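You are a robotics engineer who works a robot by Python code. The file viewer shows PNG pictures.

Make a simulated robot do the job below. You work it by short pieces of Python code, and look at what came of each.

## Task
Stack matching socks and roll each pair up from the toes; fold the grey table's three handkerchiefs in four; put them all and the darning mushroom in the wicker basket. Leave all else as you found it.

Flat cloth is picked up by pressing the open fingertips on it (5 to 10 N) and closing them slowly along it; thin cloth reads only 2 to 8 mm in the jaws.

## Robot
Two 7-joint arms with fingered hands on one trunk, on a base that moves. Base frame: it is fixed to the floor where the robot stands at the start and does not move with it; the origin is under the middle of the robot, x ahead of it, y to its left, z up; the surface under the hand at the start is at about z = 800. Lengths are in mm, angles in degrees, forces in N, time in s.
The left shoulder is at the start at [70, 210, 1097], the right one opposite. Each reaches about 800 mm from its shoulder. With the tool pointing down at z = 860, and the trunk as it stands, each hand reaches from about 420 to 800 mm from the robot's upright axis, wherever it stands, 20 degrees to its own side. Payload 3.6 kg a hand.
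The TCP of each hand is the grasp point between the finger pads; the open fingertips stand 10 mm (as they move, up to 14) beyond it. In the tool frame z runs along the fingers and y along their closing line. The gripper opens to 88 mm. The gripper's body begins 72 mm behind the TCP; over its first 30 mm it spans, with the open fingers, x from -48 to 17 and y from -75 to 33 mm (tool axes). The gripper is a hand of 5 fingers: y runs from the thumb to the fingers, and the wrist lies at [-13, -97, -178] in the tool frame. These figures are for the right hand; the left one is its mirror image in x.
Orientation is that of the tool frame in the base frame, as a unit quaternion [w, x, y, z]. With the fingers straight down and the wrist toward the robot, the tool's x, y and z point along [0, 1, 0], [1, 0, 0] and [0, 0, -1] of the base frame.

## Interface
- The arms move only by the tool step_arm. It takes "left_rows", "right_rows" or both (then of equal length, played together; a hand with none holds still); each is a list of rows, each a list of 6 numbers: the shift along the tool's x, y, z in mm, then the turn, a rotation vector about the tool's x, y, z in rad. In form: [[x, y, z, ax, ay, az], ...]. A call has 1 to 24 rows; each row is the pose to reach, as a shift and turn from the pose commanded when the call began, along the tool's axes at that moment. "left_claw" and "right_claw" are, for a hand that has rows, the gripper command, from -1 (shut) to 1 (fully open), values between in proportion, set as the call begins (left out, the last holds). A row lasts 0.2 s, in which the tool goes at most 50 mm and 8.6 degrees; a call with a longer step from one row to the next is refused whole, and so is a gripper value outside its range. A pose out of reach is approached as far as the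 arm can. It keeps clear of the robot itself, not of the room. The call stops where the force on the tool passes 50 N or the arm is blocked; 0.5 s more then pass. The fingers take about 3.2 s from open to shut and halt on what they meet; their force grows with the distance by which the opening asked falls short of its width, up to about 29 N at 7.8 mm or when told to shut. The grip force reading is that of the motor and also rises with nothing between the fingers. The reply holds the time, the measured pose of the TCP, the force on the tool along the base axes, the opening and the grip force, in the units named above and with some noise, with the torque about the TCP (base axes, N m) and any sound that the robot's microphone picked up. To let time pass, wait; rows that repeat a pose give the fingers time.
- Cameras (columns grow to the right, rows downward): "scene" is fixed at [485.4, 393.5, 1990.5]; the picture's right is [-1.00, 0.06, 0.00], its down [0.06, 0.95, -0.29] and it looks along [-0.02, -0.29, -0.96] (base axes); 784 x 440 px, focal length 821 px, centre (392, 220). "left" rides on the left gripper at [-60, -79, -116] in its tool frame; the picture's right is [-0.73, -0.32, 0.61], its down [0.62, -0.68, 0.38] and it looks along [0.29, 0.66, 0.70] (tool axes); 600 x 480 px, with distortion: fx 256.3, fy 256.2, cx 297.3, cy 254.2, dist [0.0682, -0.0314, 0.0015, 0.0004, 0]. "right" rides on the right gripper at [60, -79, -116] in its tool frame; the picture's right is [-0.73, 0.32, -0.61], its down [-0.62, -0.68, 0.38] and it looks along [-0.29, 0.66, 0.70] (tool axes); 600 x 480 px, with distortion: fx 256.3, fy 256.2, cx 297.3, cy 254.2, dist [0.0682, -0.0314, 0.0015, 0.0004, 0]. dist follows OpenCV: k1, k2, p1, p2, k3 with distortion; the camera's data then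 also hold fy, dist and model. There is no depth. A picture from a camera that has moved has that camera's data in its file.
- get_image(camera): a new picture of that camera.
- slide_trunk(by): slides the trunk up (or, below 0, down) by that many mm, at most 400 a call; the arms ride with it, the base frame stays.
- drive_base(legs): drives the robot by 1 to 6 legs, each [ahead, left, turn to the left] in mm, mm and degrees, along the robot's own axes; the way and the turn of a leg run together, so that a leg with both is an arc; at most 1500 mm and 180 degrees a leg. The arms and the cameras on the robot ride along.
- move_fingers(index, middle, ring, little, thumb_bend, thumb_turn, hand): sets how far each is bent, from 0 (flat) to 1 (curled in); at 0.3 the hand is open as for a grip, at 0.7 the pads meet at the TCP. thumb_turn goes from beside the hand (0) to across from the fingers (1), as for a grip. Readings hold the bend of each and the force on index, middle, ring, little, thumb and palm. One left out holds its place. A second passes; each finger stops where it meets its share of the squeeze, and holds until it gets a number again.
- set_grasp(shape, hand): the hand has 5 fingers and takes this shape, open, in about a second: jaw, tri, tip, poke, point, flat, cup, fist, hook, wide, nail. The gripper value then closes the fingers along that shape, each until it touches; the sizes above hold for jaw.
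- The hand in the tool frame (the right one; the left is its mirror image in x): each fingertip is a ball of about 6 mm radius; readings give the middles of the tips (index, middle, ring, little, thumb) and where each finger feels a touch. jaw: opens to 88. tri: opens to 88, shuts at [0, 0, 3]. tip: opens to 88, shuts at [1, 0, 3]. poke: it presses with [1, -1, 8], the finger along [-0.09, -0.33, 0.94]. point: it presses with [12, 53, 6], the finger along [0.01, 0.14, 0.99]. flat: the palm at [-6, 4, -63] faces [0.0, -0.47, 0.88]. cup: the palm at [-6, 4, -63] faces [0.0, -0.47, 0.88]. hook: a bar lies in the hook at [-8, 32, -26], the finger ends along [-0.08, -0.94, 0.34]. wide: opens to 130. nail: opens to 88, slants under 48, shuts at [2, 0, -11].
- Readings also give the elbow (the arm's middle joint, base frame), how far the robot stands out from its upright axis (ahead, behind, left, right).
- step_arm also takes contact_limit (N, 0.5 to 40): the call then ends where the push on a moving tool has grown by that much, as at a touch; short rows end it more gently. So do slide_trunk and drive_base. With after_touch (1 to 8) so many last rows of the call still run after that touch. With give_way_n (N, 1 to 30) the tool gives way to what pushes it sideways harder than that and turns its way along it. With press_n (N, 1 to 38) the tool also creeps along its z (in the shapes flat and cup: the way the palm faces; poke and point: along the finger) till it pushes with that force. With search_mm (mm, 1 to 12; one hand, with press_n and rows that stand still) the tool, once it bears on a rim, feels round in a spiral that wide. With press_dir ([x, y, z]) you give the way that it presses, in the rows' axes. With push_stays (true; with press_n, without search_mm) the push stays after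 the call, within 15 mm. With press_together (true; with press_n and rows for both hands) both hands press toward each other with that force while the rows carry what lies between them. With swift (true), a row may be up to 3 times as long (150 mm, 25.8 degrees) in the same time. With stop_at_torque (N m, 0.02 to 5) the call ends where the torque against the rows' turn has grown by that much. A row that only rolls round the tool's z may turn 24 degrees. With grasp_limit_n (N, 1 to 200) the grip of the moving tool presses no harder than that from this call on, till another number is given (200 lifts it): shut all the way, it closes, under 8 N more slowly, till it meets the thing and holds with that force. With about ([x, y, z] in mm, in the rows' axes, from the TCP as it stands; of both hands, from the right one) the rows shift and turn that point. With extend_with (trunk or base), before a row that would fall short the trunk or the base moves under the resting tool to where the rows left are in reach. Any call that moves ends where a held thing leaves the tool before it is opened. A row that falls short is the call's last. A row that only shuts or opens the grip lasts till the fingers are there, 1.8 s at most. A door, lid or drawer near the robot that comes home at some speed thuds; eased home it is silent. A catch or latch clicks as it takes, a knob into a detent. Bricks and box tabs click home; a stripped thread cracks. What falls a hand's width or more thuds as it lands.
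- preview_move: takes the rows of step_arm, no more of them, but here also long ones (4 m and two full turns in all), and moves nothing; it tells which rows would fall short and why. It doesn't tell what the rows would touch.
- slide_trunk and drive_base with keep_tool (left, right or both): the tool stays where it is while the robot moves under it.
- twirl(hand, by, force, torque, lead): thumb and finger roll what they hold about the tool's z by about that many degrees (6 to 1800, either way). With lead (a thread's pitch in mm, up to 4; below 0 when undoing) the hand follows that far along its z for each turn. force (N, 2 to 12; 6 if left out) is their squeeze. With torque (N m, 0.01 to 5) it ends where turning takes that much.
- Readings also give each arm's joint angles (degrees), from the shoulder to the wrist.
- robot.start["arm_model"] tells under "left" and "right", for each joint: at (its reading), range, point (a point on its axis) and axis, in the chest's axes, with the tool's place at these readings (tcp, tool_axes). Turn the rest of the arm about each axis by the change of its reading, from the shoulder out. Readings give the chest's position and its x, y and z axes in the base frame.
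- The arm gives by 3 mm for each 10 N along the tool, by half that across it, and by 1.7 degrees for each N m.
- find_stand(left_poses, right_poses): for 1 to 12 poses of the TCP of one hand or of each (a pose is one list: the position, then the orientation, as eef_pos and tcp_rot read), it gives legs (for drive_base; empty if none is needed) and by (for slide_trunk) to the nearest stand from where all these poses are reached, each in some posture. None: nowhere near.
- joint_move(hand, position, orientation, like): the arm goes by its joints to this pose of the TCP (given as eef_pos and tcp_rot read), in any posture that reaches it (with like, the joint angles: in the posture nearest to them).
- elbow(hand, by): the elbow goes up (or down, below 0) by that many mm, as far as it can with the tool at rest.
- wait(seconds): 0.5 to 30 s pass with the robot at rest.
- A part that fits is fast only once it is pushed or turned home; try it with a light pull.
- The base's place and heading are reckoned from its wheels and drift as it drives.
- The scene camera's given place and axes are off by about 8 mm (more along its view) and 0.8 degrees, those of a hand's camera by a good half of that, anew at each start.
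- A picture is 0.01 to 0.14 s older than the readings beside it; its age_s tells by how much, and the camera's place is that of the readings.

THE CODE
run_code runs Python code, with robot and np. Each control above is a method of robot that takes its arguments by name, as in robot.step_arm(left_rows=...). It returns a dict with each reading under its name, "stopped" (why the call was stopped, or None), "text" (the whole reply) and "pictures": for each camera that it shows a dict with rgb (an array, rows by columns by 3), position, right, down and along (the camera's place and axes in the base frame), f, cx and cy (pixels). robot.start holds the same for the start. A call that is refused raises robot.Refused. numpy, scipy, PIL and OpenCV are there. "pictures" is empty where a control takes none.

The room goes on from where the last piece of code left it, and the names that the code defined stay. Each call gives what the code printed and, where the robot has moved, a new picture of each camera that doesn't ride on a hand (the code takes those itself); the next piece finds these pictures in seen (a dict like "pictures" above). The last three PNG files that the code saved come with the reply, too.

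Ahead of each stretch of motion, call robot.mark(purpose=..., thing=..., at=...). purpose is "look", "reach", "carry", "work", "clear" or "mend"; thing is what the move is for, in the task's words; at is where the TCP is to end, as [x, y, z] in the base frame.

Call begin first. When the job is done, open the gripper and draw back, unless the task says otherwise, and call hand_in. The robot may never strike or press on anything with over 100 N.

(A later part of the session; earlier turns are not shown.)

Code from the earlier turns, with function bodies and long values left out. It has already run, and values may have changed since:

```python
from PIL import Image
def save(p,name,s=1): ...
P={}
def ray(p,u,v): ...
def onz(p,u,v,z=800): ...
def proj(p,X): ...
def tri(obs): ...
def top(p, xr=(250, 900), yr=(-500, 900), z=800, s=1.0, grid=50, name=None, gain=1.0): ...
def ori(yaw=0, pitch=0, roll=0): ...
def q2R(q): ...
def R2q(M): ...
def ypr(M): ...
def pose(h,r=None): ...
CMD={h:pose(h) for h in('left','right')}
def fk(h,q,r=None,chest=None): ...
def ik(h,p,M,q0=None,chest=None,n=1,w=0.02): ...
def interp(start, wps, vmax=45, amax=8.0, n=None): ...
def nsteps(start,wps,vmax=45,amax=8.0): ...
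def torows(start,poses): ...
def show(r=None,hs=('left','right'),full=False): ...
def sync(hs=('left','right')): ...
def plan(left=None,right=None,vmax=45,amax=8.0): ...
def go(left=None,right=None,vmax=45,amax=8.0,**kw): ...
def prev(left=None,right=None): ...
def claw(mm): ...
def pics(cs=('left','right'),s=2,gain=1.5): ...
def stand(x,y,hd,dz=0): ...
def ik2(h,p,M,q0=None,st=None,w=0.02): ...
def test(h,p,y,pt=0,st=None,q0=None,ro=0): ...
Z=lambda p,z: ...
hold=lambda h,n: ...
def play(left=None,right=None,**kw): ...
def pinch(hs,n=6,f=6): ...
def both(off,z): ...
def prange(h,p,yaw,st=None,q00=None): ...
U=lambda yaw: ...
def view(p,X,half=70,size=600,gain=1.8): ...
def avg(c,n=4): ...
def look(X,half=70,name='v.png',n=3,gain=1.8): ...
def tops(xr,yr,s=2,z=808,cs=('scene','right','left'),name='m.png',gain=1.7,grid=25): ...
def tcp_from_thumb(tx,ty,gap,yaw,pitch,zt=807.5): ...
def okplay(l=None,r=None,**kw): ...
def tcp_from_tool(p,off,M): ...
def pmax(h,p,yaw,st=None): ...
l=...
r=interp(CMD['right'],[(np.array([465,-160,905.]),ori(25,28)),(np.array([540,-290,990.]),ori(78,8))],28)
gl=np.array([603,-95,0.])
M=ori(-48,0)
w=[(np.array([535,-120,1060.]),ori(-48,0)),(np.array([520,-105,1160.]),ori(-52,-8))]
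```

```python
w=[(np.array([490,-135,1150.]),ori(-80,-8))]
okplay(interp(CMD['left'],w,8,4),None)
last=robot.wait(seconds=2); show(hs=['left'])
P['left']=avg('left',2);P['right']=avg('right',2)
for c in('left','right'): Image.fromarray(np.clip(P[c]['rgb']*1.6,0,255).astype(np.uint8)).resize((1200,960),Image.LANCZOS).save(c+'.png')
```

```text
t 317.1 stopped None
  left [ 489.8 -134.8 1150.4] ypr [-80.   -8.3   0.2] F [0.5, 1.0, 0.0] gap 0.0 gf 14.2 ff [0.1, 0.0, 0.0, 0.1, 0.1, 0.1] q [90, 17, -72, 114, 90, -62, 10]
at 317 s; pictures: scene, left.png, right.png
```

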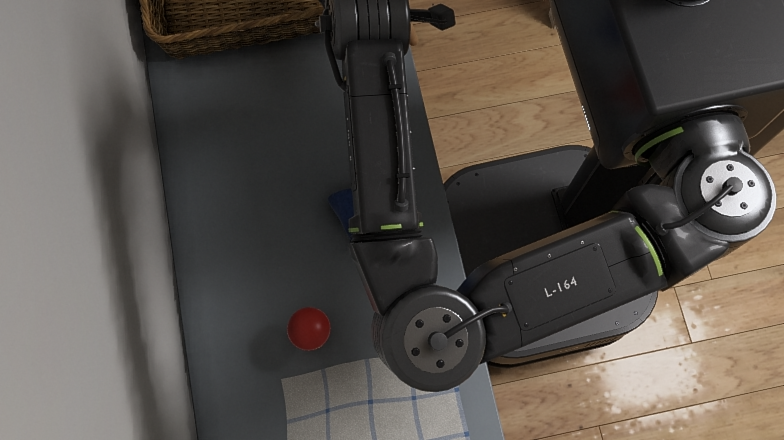

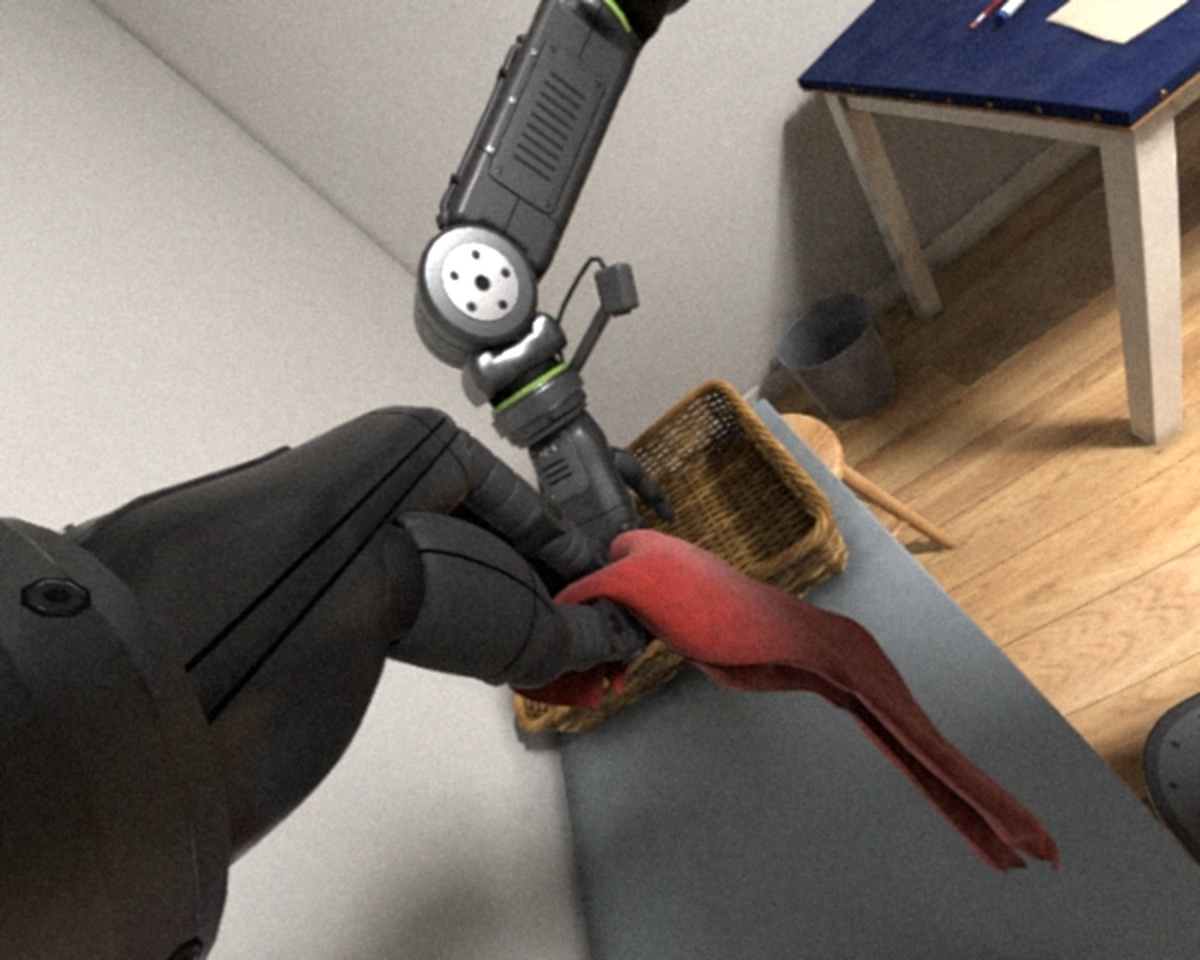

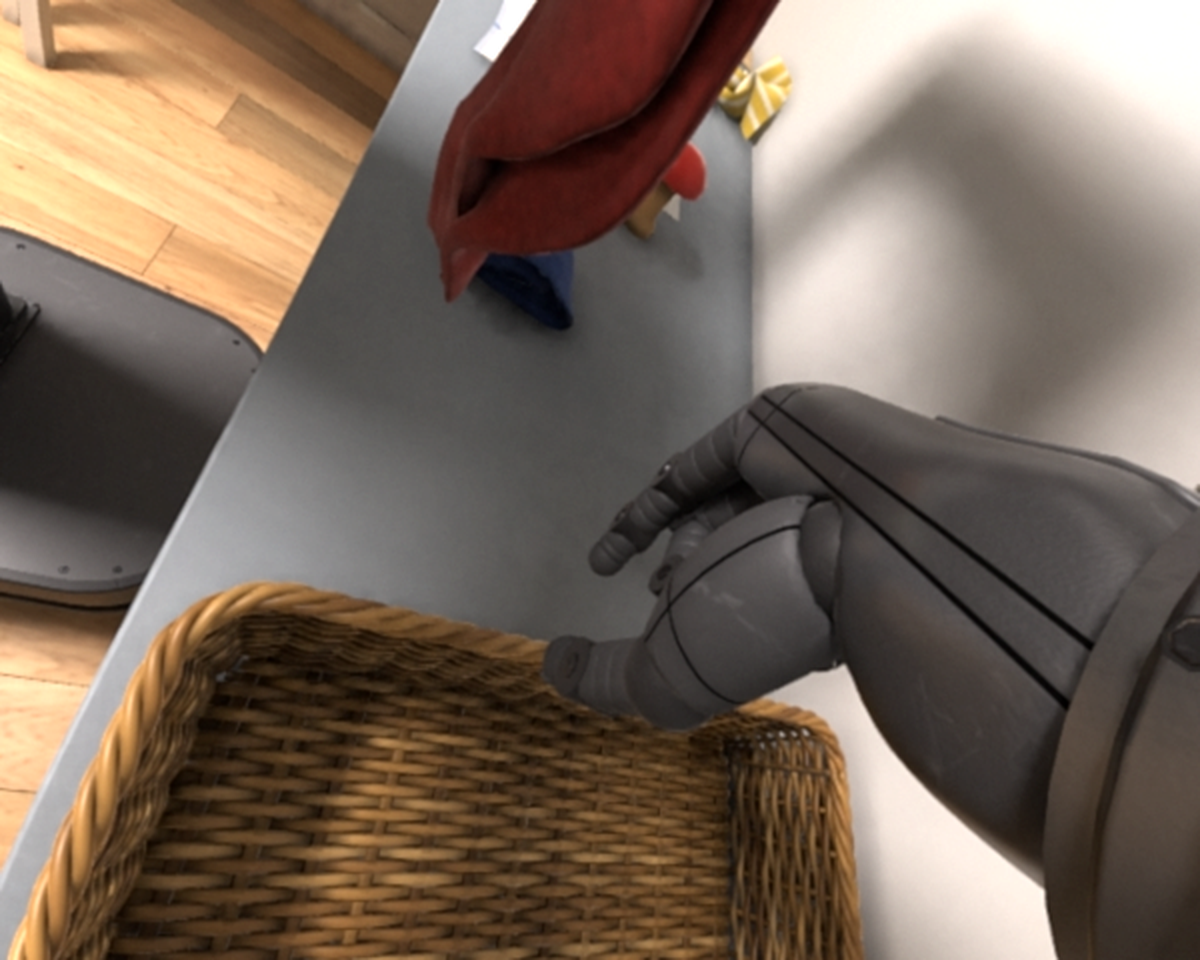

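```python
L,R=P['left'],P['right']
print(tri([(L,1022/2,864/2),(R,450/2,299/2)]))
print(tri([(L,1000/2,868/2),(R,450/2,299/2)]))
print(tri([(L,1057/2,865/2),(R,445/2,260/2)]))
print(tri([(L,865/2,630/2),(R,590/2,135/2)]))
```

```text
(array([461.88508848, -88.34749999, 842.92947173]), [4.3, 4.3])
(array([467.20061621, -88.9749162 , 844.80125909]), [1.1, 1.1])
(array([447.40003211, -83.15069657, 862.63100409]), [6.1, 6.1])
(array([ 463.70494887, -159.88425733, 1016.6106114 ]), [16.0, 16.0])
at 317 s; pictures: none, as the robot has not moved
```

```python
robot.mark(purpose='mend',thing='red socks',at=[718,-52,822])
w=[(np.array([478,-160,1125.]),ori(-84,-8)),(np.array([500,-160,1095.]),ori(-84,-8)),(np.array([565,-150,1025.]),ori(-80,-6)),(np.array([632,-132,952.]),ori(-68,-4))]
okplay(interp(CMD['left'],w,18,5),None); show(hs=['left'])
look([560,-125,840],name='v2.png',half=150,gain=1.8)
```

```text
t 322.4 stopped None
  left [ 631.4 -133.3  951.7] ypr [-68.4  -4.1   0.2] F [0.1, 0.9, -0.6] gap 0.0 gf 14.0 ff [0.0, 0.0, 0.0, 0.1, 0.0, 0.0] q [74, 9, -85, 82, 78, -49, -7]
at 322 s; pictures: scene, v2.png
```

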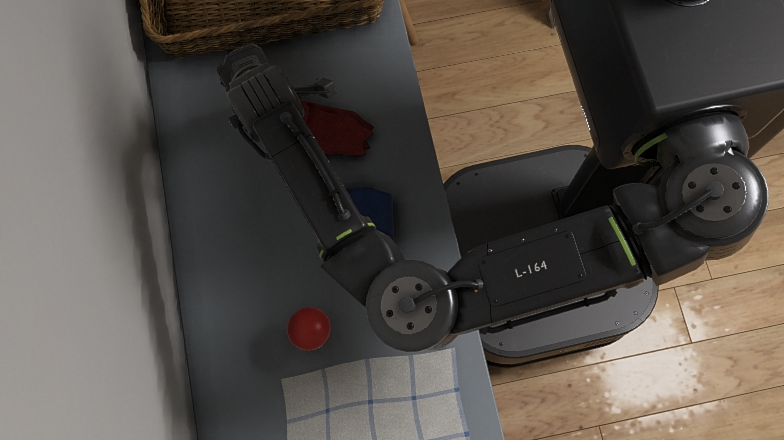

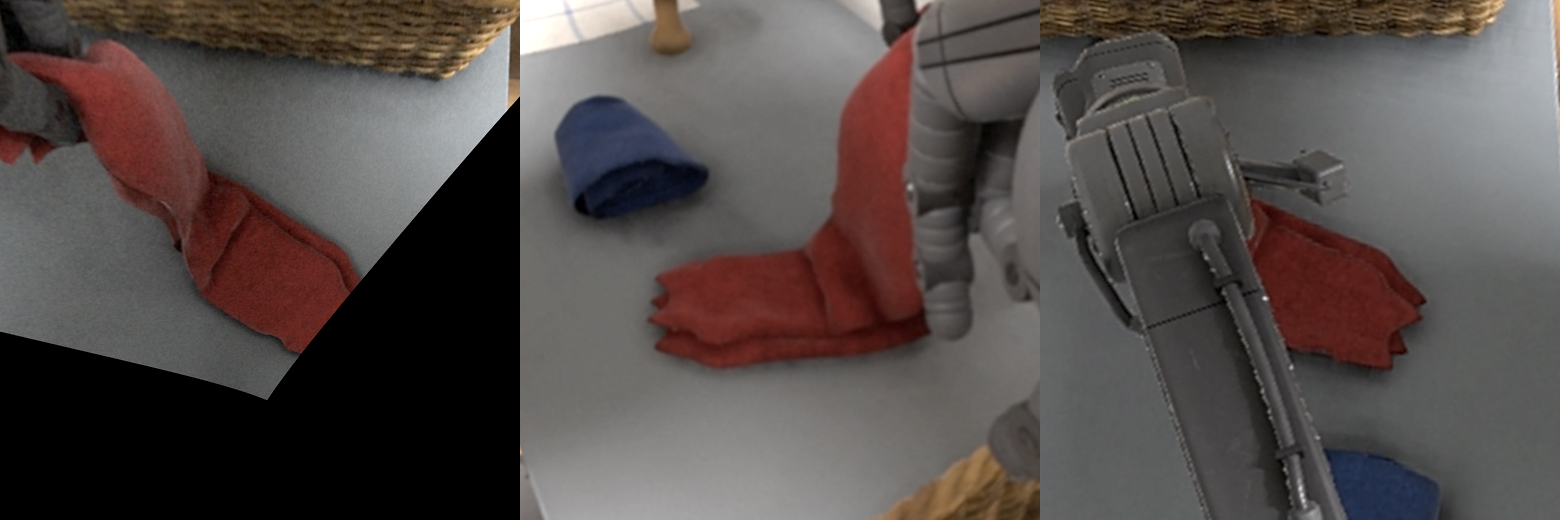

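```python
w=[(np.array([685,-105,890.]),ori(-55,-2)),(np.array([720,-66,824.]),ori(-45,0))]
okplay(interp(CMD['left'],w,16,5),None); show(hs=['left'])
okplay(interp(CMD['left'],[(np.array([720,-66,819.]),ori(-45,0))],n=[7]),None,lc=claw(40))
robot.mark(purpose='reach',thing='red socks',at=[505,-112,811])
l=interp(CMD['left'],[(np.array([715,-60,865.]),ori(-45,0)),(np.array([640,20,920.]),ori(-58,-12)),(np.array([575,70,915.]),ori(-72,-26))],30)
r=interp(CMD['right'],[(np.array([530,-200,950.]),ori(35,5)),(np.array([508,-113,860.]),ori(-16,2))],30,7)
r=[CMD['right']]*3+r
okplay(l,r,rc=claw(30)); show()
P['scene']=avg('scene',2); pics(('left','right'),s=1.3)
tops((440,790),(-230,10),s=2.1,grid=25,z=808,gain=2.0)
```

```text
t 325.3 stopped None
  left [719.1 -65.6 823.2] ypr [-44.7   0.3  -0.6] F [-0.5, 0.3, 0.2] gap 0.0 gf 14.3 ff [0.1, 0.0, 0.1, 0.0, 0.0, 0.1] q [64, 2, -87, 51, 72, -39, -4]
t 331.7 stopped None
  left [574.3  70.9 914.1] ypr [-71.5 -26.3  -0.3] F [0.1, 2.7, -0.6] gap 39.5 gf 0.0 ff [0.0, 0.0, 0.0, 0.0, 0.1, 0.0] q [49, 49, -70, 101, 116, -37, -63]
  right [ 508.1 -112.3  859.2] ypr [-15.9   2.   -0.4] F [-0.2, -0.7, -0.2] gap 31.2 gf 0.0 ff [0.1, 0.1, 0.0, 0.1, 0.0, 0.0] q [98, 18, -139, 130, 42, -81, 152]
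at 332 s; pictures: scene, left.png, right.png, m.png
```

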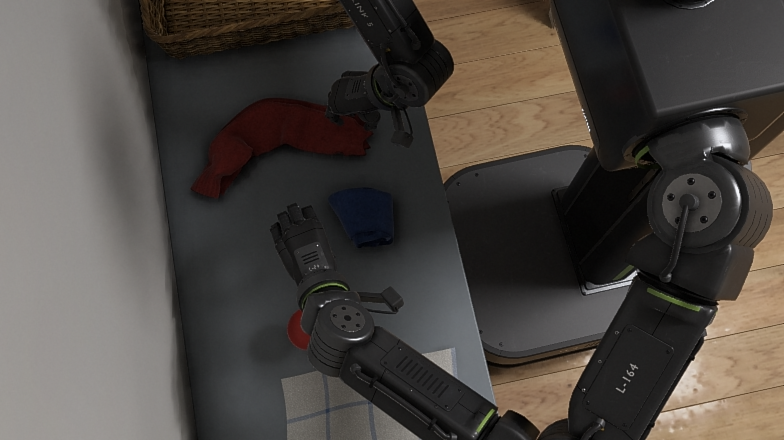

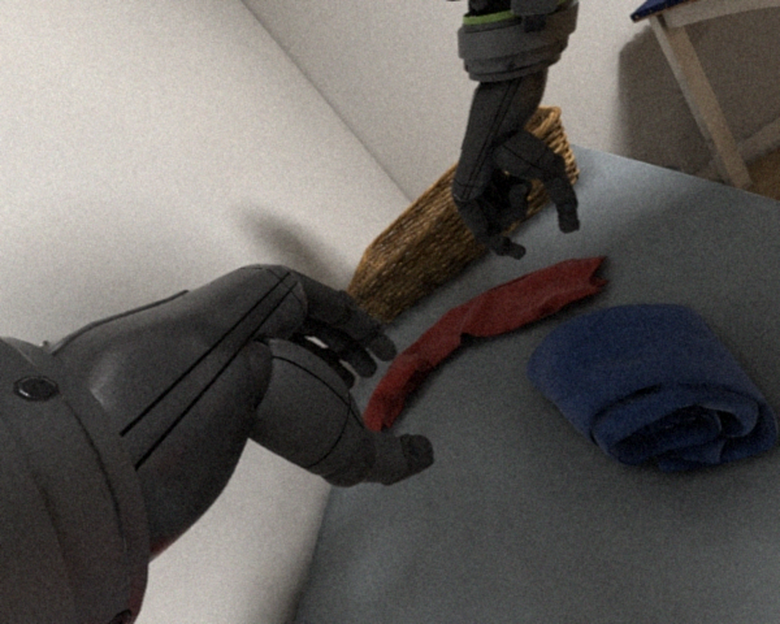

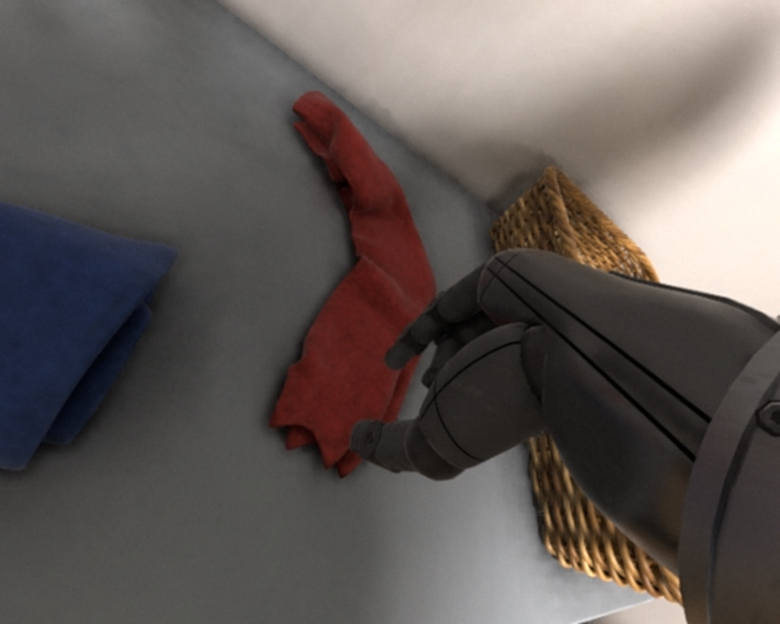

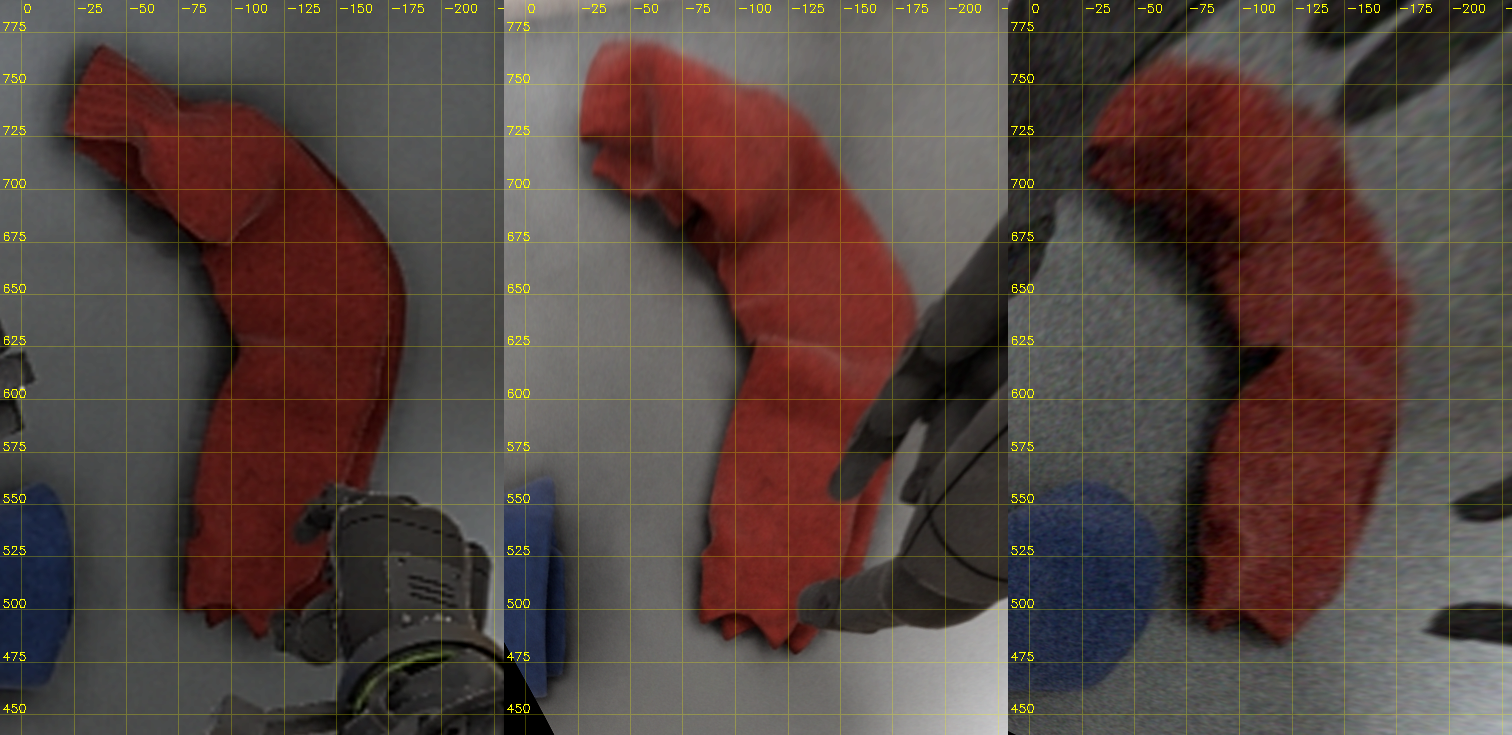

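```python
last=robot.set_grasp(shape='jaw',hand='right')
M=ori(-15,0); g=np.array([498,-104,810.5])+18.5*U(-15)
r=interp(CMD['right'],[(g+[0,0,26],M)],n=[10]); r+=interp(r[-1],[(g,M)],9)
okplay(None,r,rc=claw(25)); 
play(None,hold('right',3),press_n=6); show(hs=['right'],full=True)
look([515,-110,812],name='v1.png',half=50,gain=2.2)
p,M=CMD['right']
play(None,interp(CMD['right'],[(p+6*U(-15),M)],n=[5])+[(p+6*U(-15),M)]*3,rc=-1,press_n=6,grasp_limit_n=8); show(hs=['right'],full=True)
robot.mark(purpose='work',thing='red socks',at=[535,-130,832])
p0=pose('right')[0]
okplay(None,interp(CMD['right'],[(Z(p0,828)-6*U(-15),ori(-15,12)),(Z(p0,846)-30*U(-15),ori(-15,34))],11)); show(hs=['right'])
look([505,-108,828],name='v2.png',half=55,gain=2.2)
```

```text
t 336.9 stopped None
  right [ 515.6 -108.8  812.4] ypr [-15.   -0.2  -0.1] F [0.4, -0.3, 4.7] gap 25.1 gf 0.0 ff [0.0, 0.1, 0.1, 0.1, 0.0, 0.0] q [91, 14, -142, 122, 36, -80, 154]
    tips [[4.4, 17.8, 3.3], [-9.0, 18.2, 3.5], [-22.8, 19.1, -0.1], [-35.7, 21.4, -9.9], [0.5, -19.7, 3.0]] bend [0.59, 0.59, 0.59, 0.58, 0.59, 1.0] elbow [529.0, -269.0, 1198.0]
t 339.2 stopped None
  right [ 521.3 -109.2  813. ] ypr [-15.1  -0.   -0.2] F [-0.5, -0.2, 5.0] gap 0.0 gf 8.4 ff [0.0, 0.0, 0.0, 0.0, 0.1, 0.0] q [91, 15, -142, 122, 36, -79, 153]
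    tips [[7.6, 3.2, 3.7], [-10.0, 3.9, 3.7], [-22.7, -0.8, 0.9], [-35.6, 1.7, -11.0], [0.0, -8.0, 4.2]] bend [0.7, 0.71, 0.72, 0.72, 0.7, 1.0] elbow [529.0, -273.0, 1200.0]
t 340.8 stopped None
  right [ 491.9 -102.7  847. ] ypr [-15.1  34.1   0. ] F [0.0, -1.8, -1.2] gap 0.0 gf 8.0 ff [0.0, 0.1, 0.0, 0.0, 0.0, 0.0] q [92, 34, -127, 118, 70, -59, 115]
at 341 s; pictures: scene, v1.png, v2.png
```

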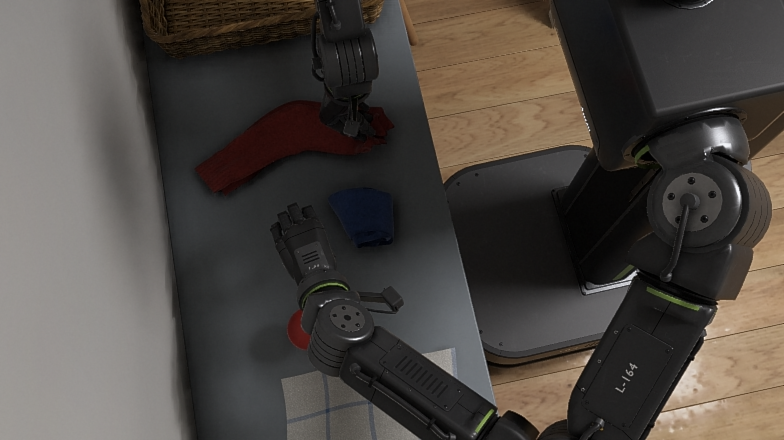

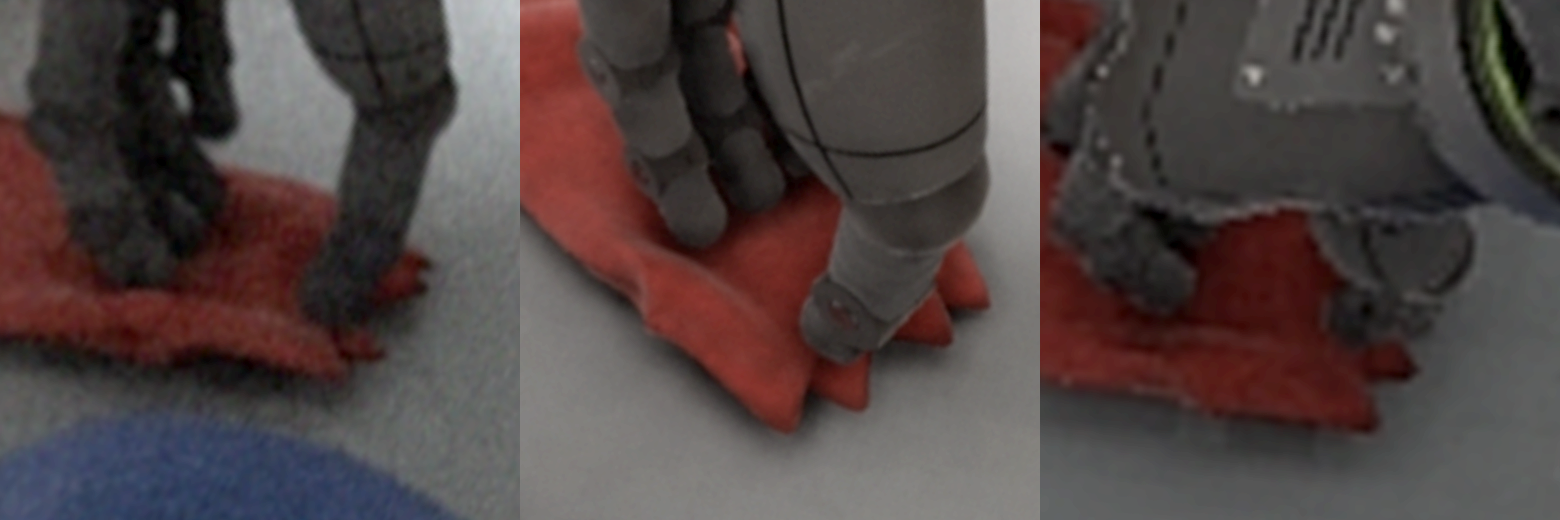

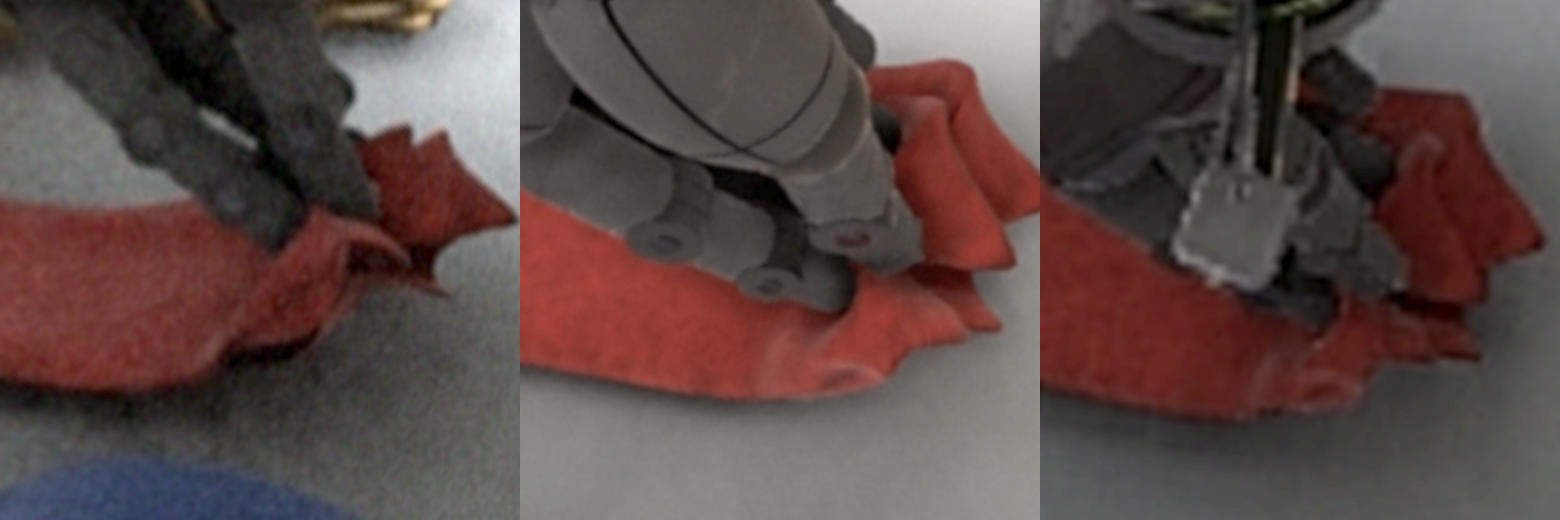

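```python
show(full=True)
look((540,-115,820),110,'a.png')
```

```text
t 340.8 stopped None
  left [574.1  70.5 913.5] ypr [-71.5 -26.3  -0.3] F [-0.7, 2.7, 0.0] gap 39.5 gf 0.1 ff [0.1, 0.0, 0.0, 0.1, 0.1, 0.0] q [50, 49, -71, 101, 117, -36, -63]
    tips [[-4.7, 26.7, 3.4], [9.0, 25.3, 2.8], [22.8, 26.6, -0.6], [36.0, 28.1, -9.5], [0.2, -26.8, 3.3]] bend [0.51, 0.52, 0.52, 0.52, 0.52, 1.0] elbow [294.0, 395.0, 1082.0]
  right [ 491.9 -102.7  847. ] ypr [-15.1  34.1   0. ] F [0.0, -1.8, -1.2] gap 0.0 gf 8.0 ff [0.0, 0.1, 0.0, 0.0, 0.0, 0.0] q [92, 34, -127, 118, 70, -59, 115]
    tips [[7.6, 3.2, 3.7], [-10.0, 3.9, 3.7], [-22.7, -0.8, 0.9], [-35.6, 1.7, -11.0], [-1.1, -6.1, 4.2]] bend [0.7, 0.7, 0.72, 0.72, 0.7, 1.0] elbow [511.0, -365.0, 1210.0]
at 341 s; pictures: a.png
```

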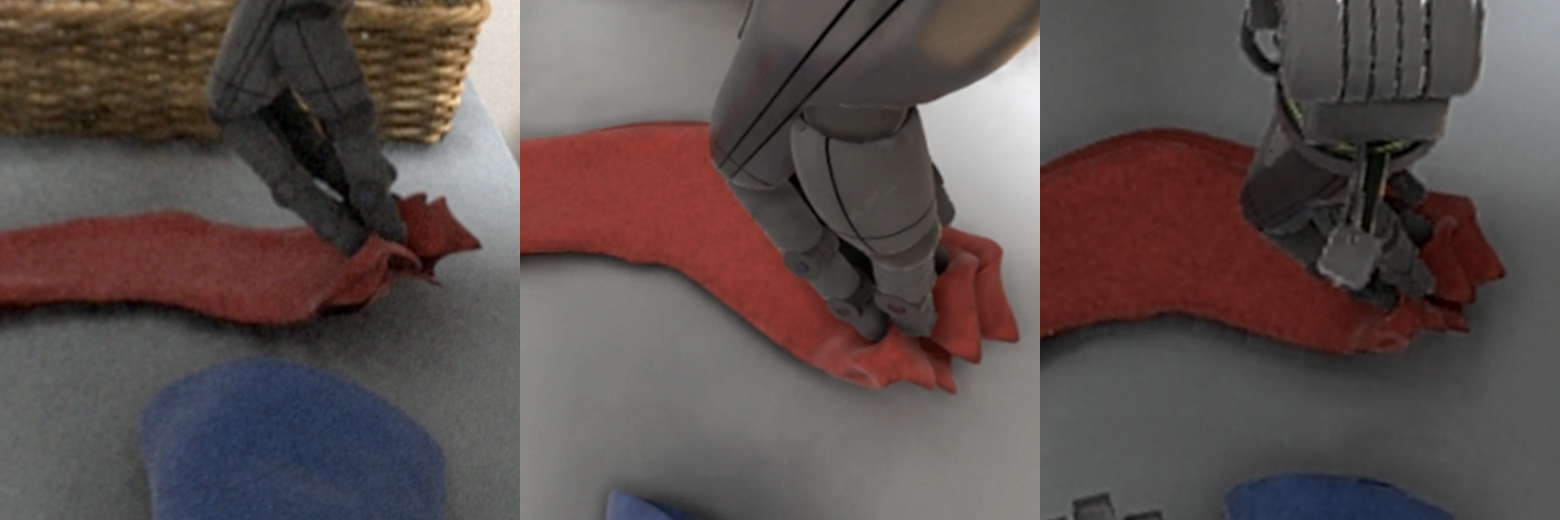

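```python
tops((420,800),(-260,80),s=1.6,z=808,name='m.png')
look((500,-105,835),60,'a.png')
```

```text
at 341 s; pictures: m.png, a.png
```

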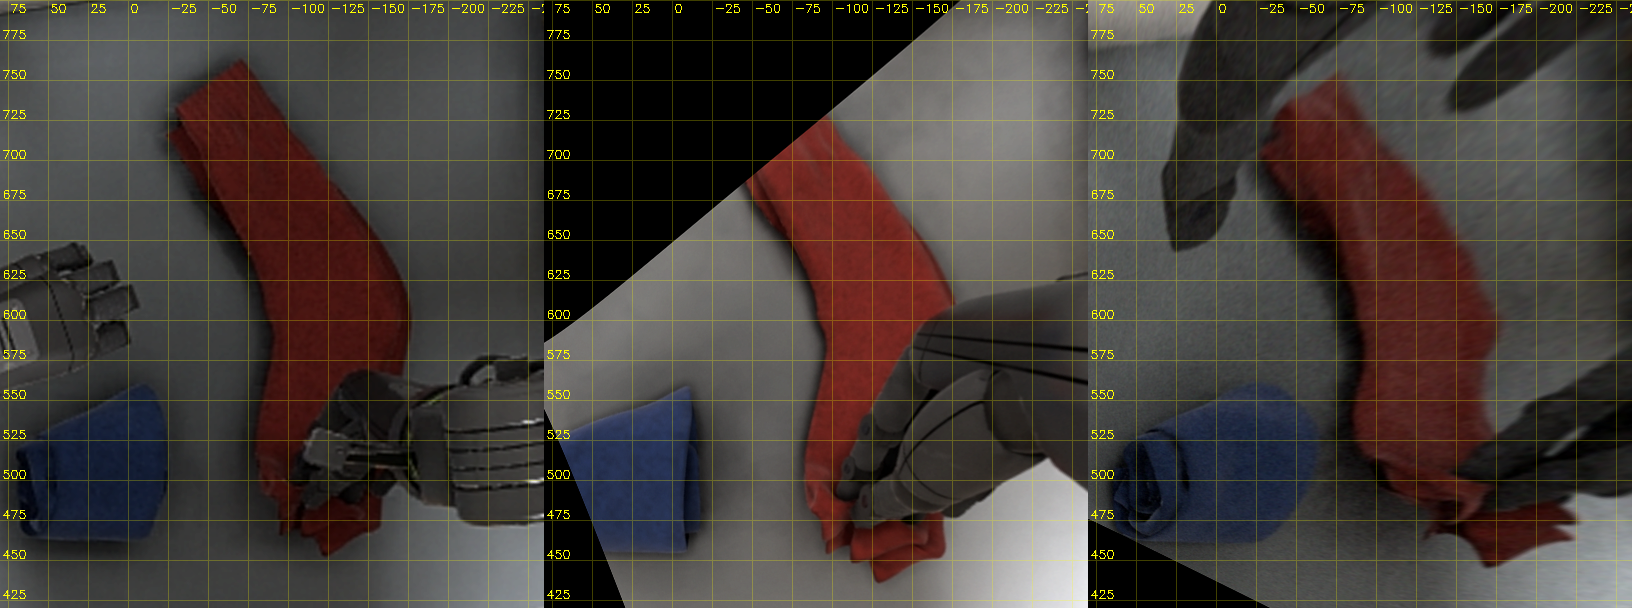

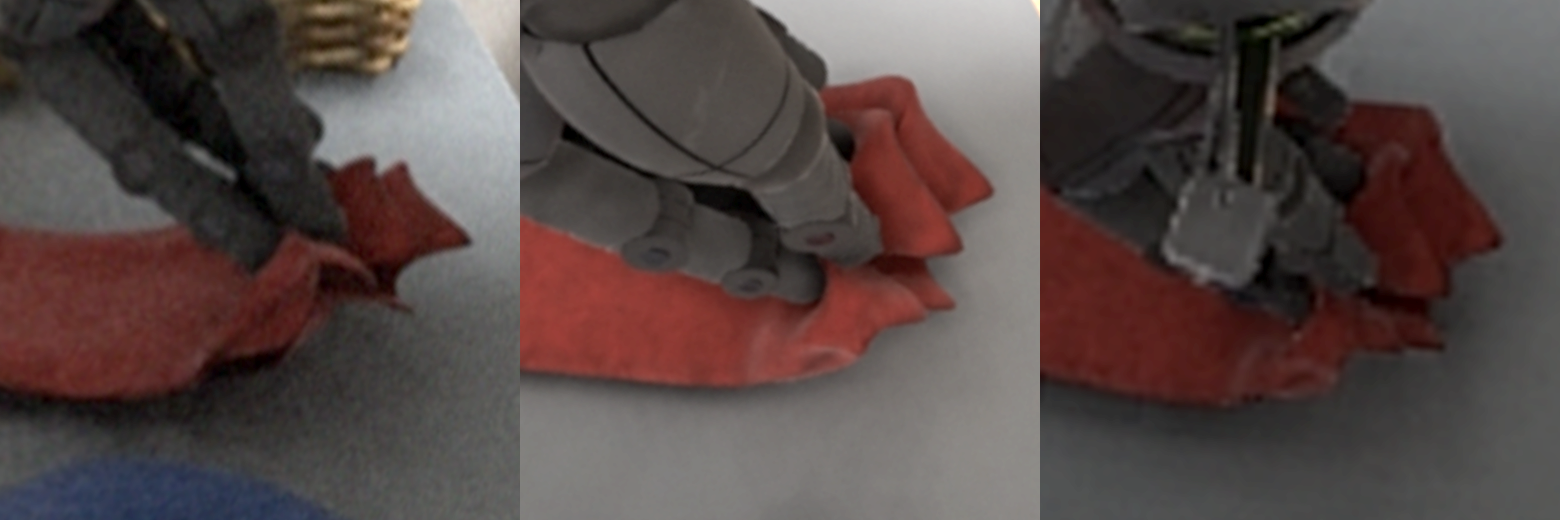

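```python
robot.mark(purpose="work",thing="red socks",at=[552,-109,836])
r=interp(CMD['right'],[((503,-104,857),ori(-13,48)),((530,-107,853),ori(-11,60)),((552,-109,837),ori(-10,66))],vmax=14,amax=6)
okplay(None,r); show(hs=('right',))
look((540,-110,825),75,'a.png')
```

```text
t 343.5 stopped None
  right [ 552.5 -109.1  837.5] ypr [-9.7 65.9  0.3] F [-1.0, -2.7, -1.1] gap 0.0 gf 7.8 ff [0.1, 0.1, 0.1, 0.0, 0.1, 0.0] q [79, 29, -114, 75, 116, -72, 56]
at 344 s; pictures: scene, a.png
```

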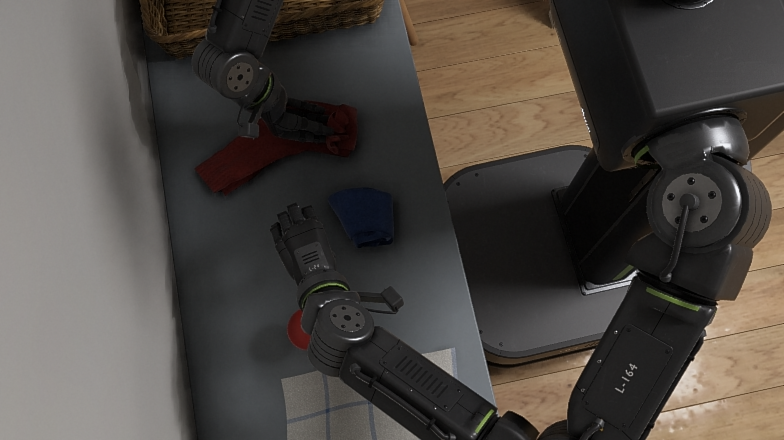

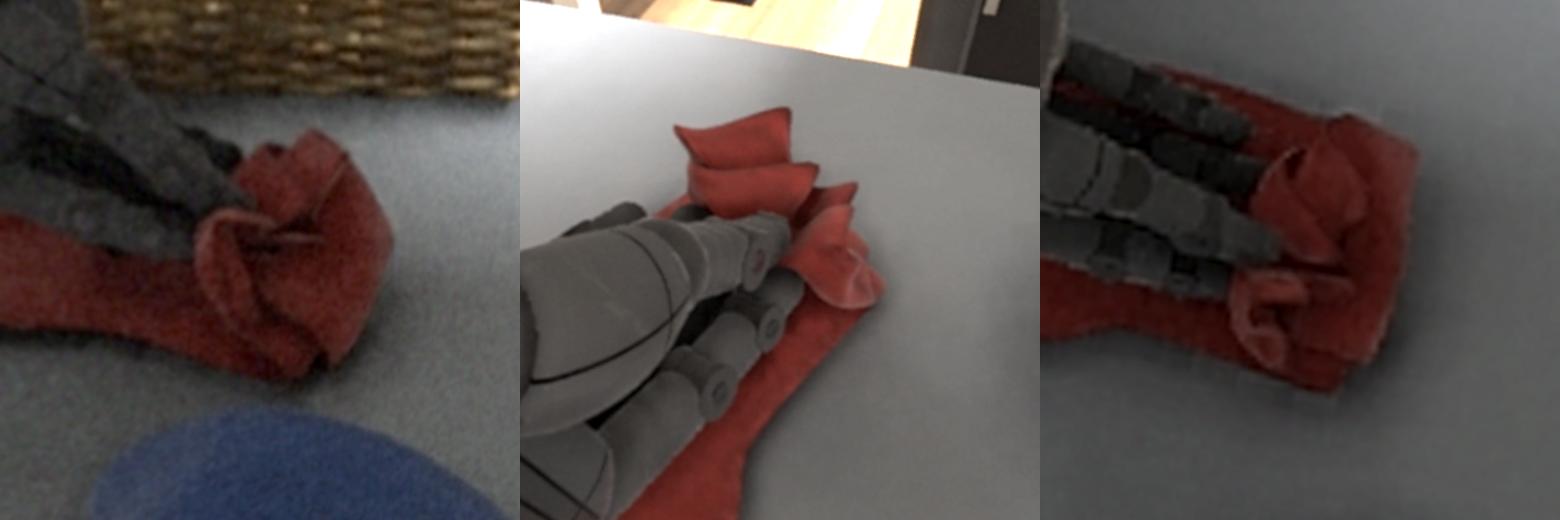

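```python
robot.mark(purpose="work",thing="red socks",at=[562,-111,831])
M=ori(-10,68)
r=interp(CMD['right'],[((562,-111,831),M)],vmax=7,amax=6)
okplay(None,r)
robot.mark(purpose="clear",thing="red socks",at=[585,-115,880])
p,M=CMD['right']
r=interp(CMD['right'],[(p+[1,0,2],M),(p+[3,0,5],M),(p-M[:,2]*18+[0,0,9],M),(p-M[:,2]*26+[0,0,38],ori(-10,58))],n=[2,2,3,3])
okplay(None,r,rc=claw(22)); show(hs=('right',))
look((540,-110,825),75,'a.png')
```

```text
t 346.9 stopped None
  right [ 586.  -116.6  877.7] ypr [-10.   58.1   0. ] F [-0.9, -2.5, -1.6] gap 22.4 gf 0.2 ff [0.0, 0.0, 0.0, 0.0, 0.0, 0.0] q [90, 29, -121, 79, 117, -69, 58]
at 347 s; pictures: scene, a.png
```

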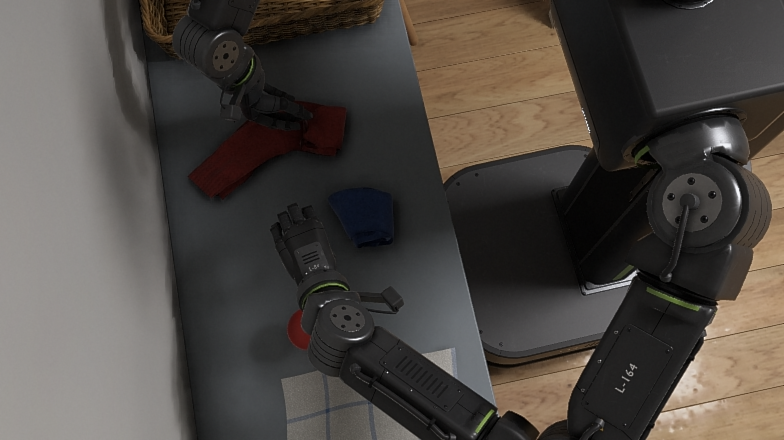

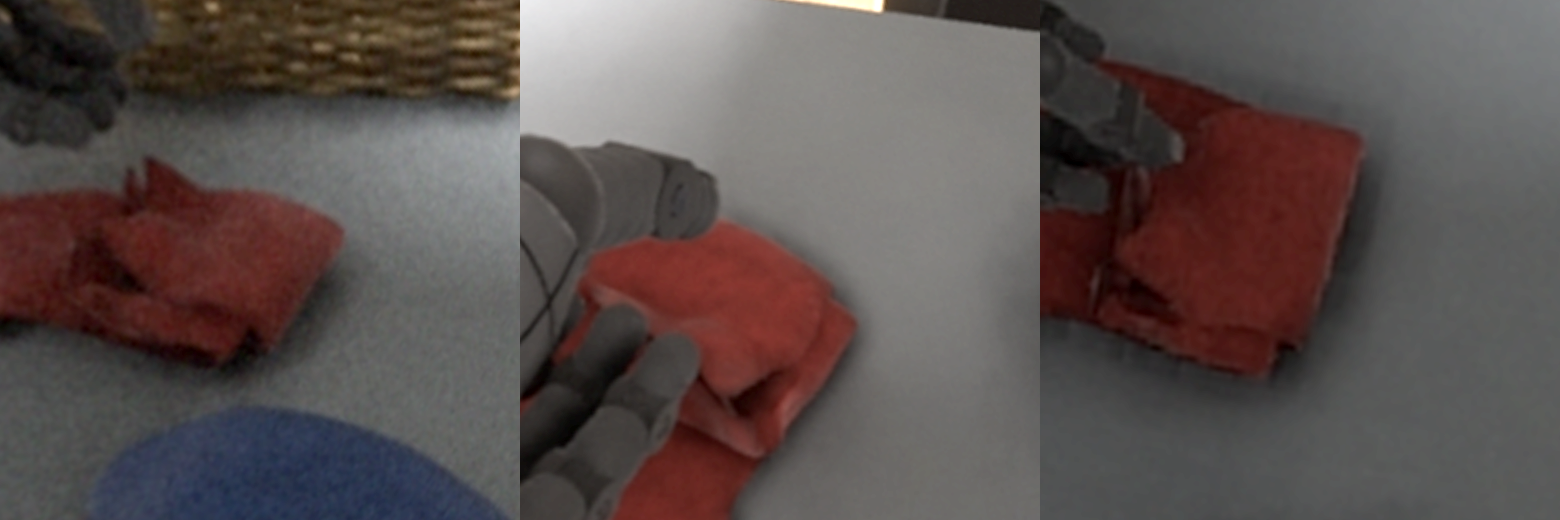

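```python
tops((460,800),(-220,40),s=2,z=815,name='m.png')
```

```text
at 347 s; pictures: m.png
```

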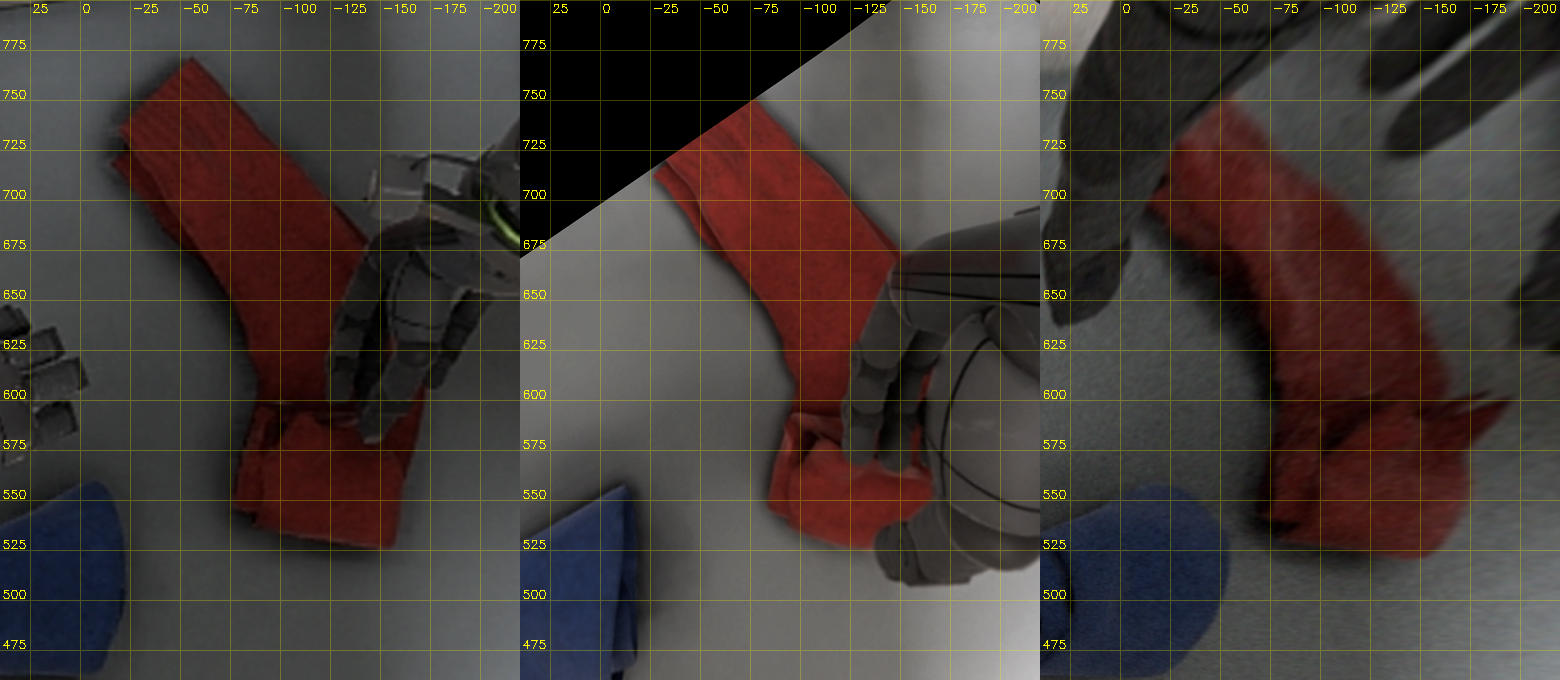

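```python
g,M=tcp_from_thumb(519,-119,38,-8,-14,zt=808)
print(g)
robot.mark(purpose="reach",thing="red socks",at=g.round().tolist())
r=interp(CMD['right'],[((560,-120,880),ori(-9,20)),(g+[-3,0,34],M)],vmax=25,amax=8)
okplay(None,r,rc=claw(38))
r=interp(CMD['right'],[(g,M)],vmax=10)
okplay(None,r,contact_limit=8); show(hs=('right',))
look((540,-115,820),70,'a.png')
```

```text
[ 542.30261929 -122.27496957  816.95893457]
Traceback (most recent call last):
  File "code93", line 5, in <module>
    okplay(None,r,rc=claw(38))
    ~~~~~~^^^^^^^^^^^^^^^^^^^^
  File "code35", line 9, in okplay
    if 'every row is in reach' not in t: raise RuntimeError(t)
                                         ^^^^^^^^^^^^^^^^^^^^^
RuntimeError: right hand would fall short: row 10 (row 10: joint 3, 6 at its end (1 is at the shoulder); short by 7.0 mm and 7.0 degrees; another posture of the arm reaches the last pose; with extend_with the robot looks for a place from which the rows are in reach)
right fingertips at the last pose, as now bent (base frame): [[557.0, -120.0, 851.0], [554.0, -134.0, 852.0], [553.0, -148.0, 855.0], [549.0, -161.0, 866.0], [522.0, -120.0, 844.0]]
at 347 s; pictures: scene
```

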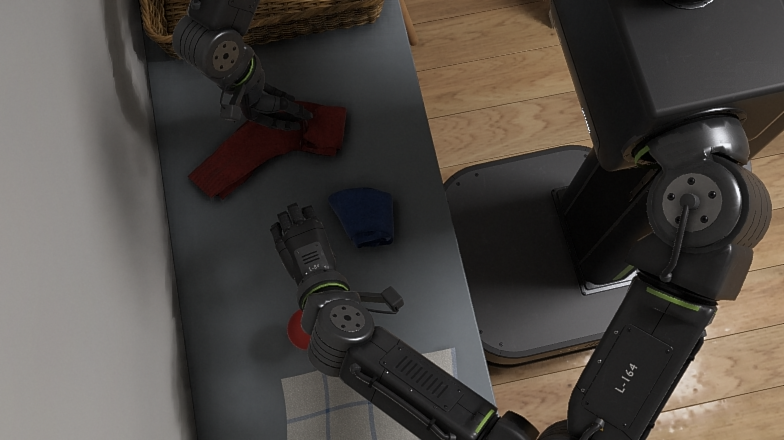

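```python
print([j['range'] for j in robot.start['arm_model']['right']['joints']] if 'joints' in robot.start['arm_model']['right'] else robot.start['arm_model']['right'])
for pt in (-14,-10,-6):
    g,M=tcp_from_thumb(519,-119,38,-8,pt,zt=808)
    r=interp(CMD['right'],[((560,-120,875),ori(-9,20)),(g+[-3,0,30],M),(g,M)],vmax=25,amax=8)
    print(pt,prev(None,r)[:300])
    r=interp(CMD['right'],[((560,-120,875),ori(-9,20)),(g+[-3,0,30],M),(g,M)],vmax=20,amax=4)
    print(pt,len(r),prev(None,r[:24])[:300])
    print(ik2('right',g,M,None,None))
```

```text
{'at': [122.1, 34.78, -111.84, 116.27, 74.78, -69.97, 85.0], 'range': [[-66.0, 170.0], [-23.0, 147.0], [-147.0, 147.0], [2.0, 144.0], [-164.0, 164.0], [-81.0, 81.0], [-172.0, 172.0]], 'point': [[68.1, -143.3, 0.1], [68.1, -211.2, 0.1], [132.0, -263.7, 40.3], [300.1, -364.1, 133.3], [351.9, -281.9, 123.6], [405.7, -96.5, 79.6], [438.9, -96.4, 35.7]], 'axis': [[0.0, -1.0, -0.0008], [0.5329, 0.0007, -0.8461], [0.695, -0.5708, 0.4373], [-0.3151, 0.3048, 0.8988], [0.2719, 0.9363, -0.2222], [0.7946, -0.0882, 0.6007], [0.6031, 0.0013, -0.7977]], 'slides': [False, False, False, False, False, False, False], 'tcp': [502.9, -83.6, -98.1], 'tool_axes': [[0.0, 1.0, 0.0016], [1.0, -0.0001, 0.0016], [0.0016, 0.0016, -1.0]]}
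-14 right hand would fall short: row 10, 11, 12 (row 10: joint 3, 6 at its end (1 is at the shoulder); short by 7.0 mm and 7.0 degrees; another posture of the arm reaches the last pose; with extend_with the robot looks for a place from which the rows are in reach)
right fingertips at the last pose, as n
-14 21 right hand would fall short: row 18, 19, 20, 21 (row 18: joint 3, 6 at its end (1 is at the shoulder); short by 3.0 mm and 3.0 degrees; another posture of the arm reaches the last pose; with extend_with the robot looks for a place from which the rows are in reach)
right fingertips at the last pose, 
(array([  90.83121601,   20.82833249, -144.        ,  121.11254901,
         21.72806568,  -78.        ,  146.81826583]), 31.685036093800846)
-10 right hand would fall short: row 9, 10, 11 (row 9: joint 3, 6 at its end (1 is at the shoulder); short by 4.0 mm and 3.0 degrees; another posture of the arm reaches the last pose; with extend_with the robot looks for a place from which the rows are in reach)
right fingertips at the last pose, as now
-10 20 right hand would fall short: row 18, 19, 20 (row 18: joint 3, 6 at its end (1 is at the shoulder); short by 4.0 mm and 3.0 degrees; another posture of the arm reaches the last pose; with extend_with the robot looks for a place from which the rows are in reach)
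right fingertips at the last pose, as n
(array([  91.1093559 ,   19.8766659 , -144.        ,  121.17028469,
         24.06495267,  -78.        ,  147.25011776]), 19.384686000092266)
-6 every row is in reach
right fingertips at the last pose, as now bent (base frame): [[561.0, -120.0, 811.0], [559.0, -134.0, 812.0], [557.0, -148.0, 815.0], [555.0, -161.0, 826.0], [525.0, -120.0, 809.0]]
-6 19 every row is in reach
right fingertips at the last pose, as now bent (base frame): [[561.0, -120.0, 811.0], [559.0, -134.0, 812.0], [557.0, -148.0, 815.0], [555.0, -161.0, 826.0], [525.0, -120.0, 809.0]]
(array([  91.25032031,   19.17527086, -144.        ,  121.28271469,
         25.94395153,  -78.        ,  147.58924922]), 7.019726231368559)
at 347 s; pictures: scene
```

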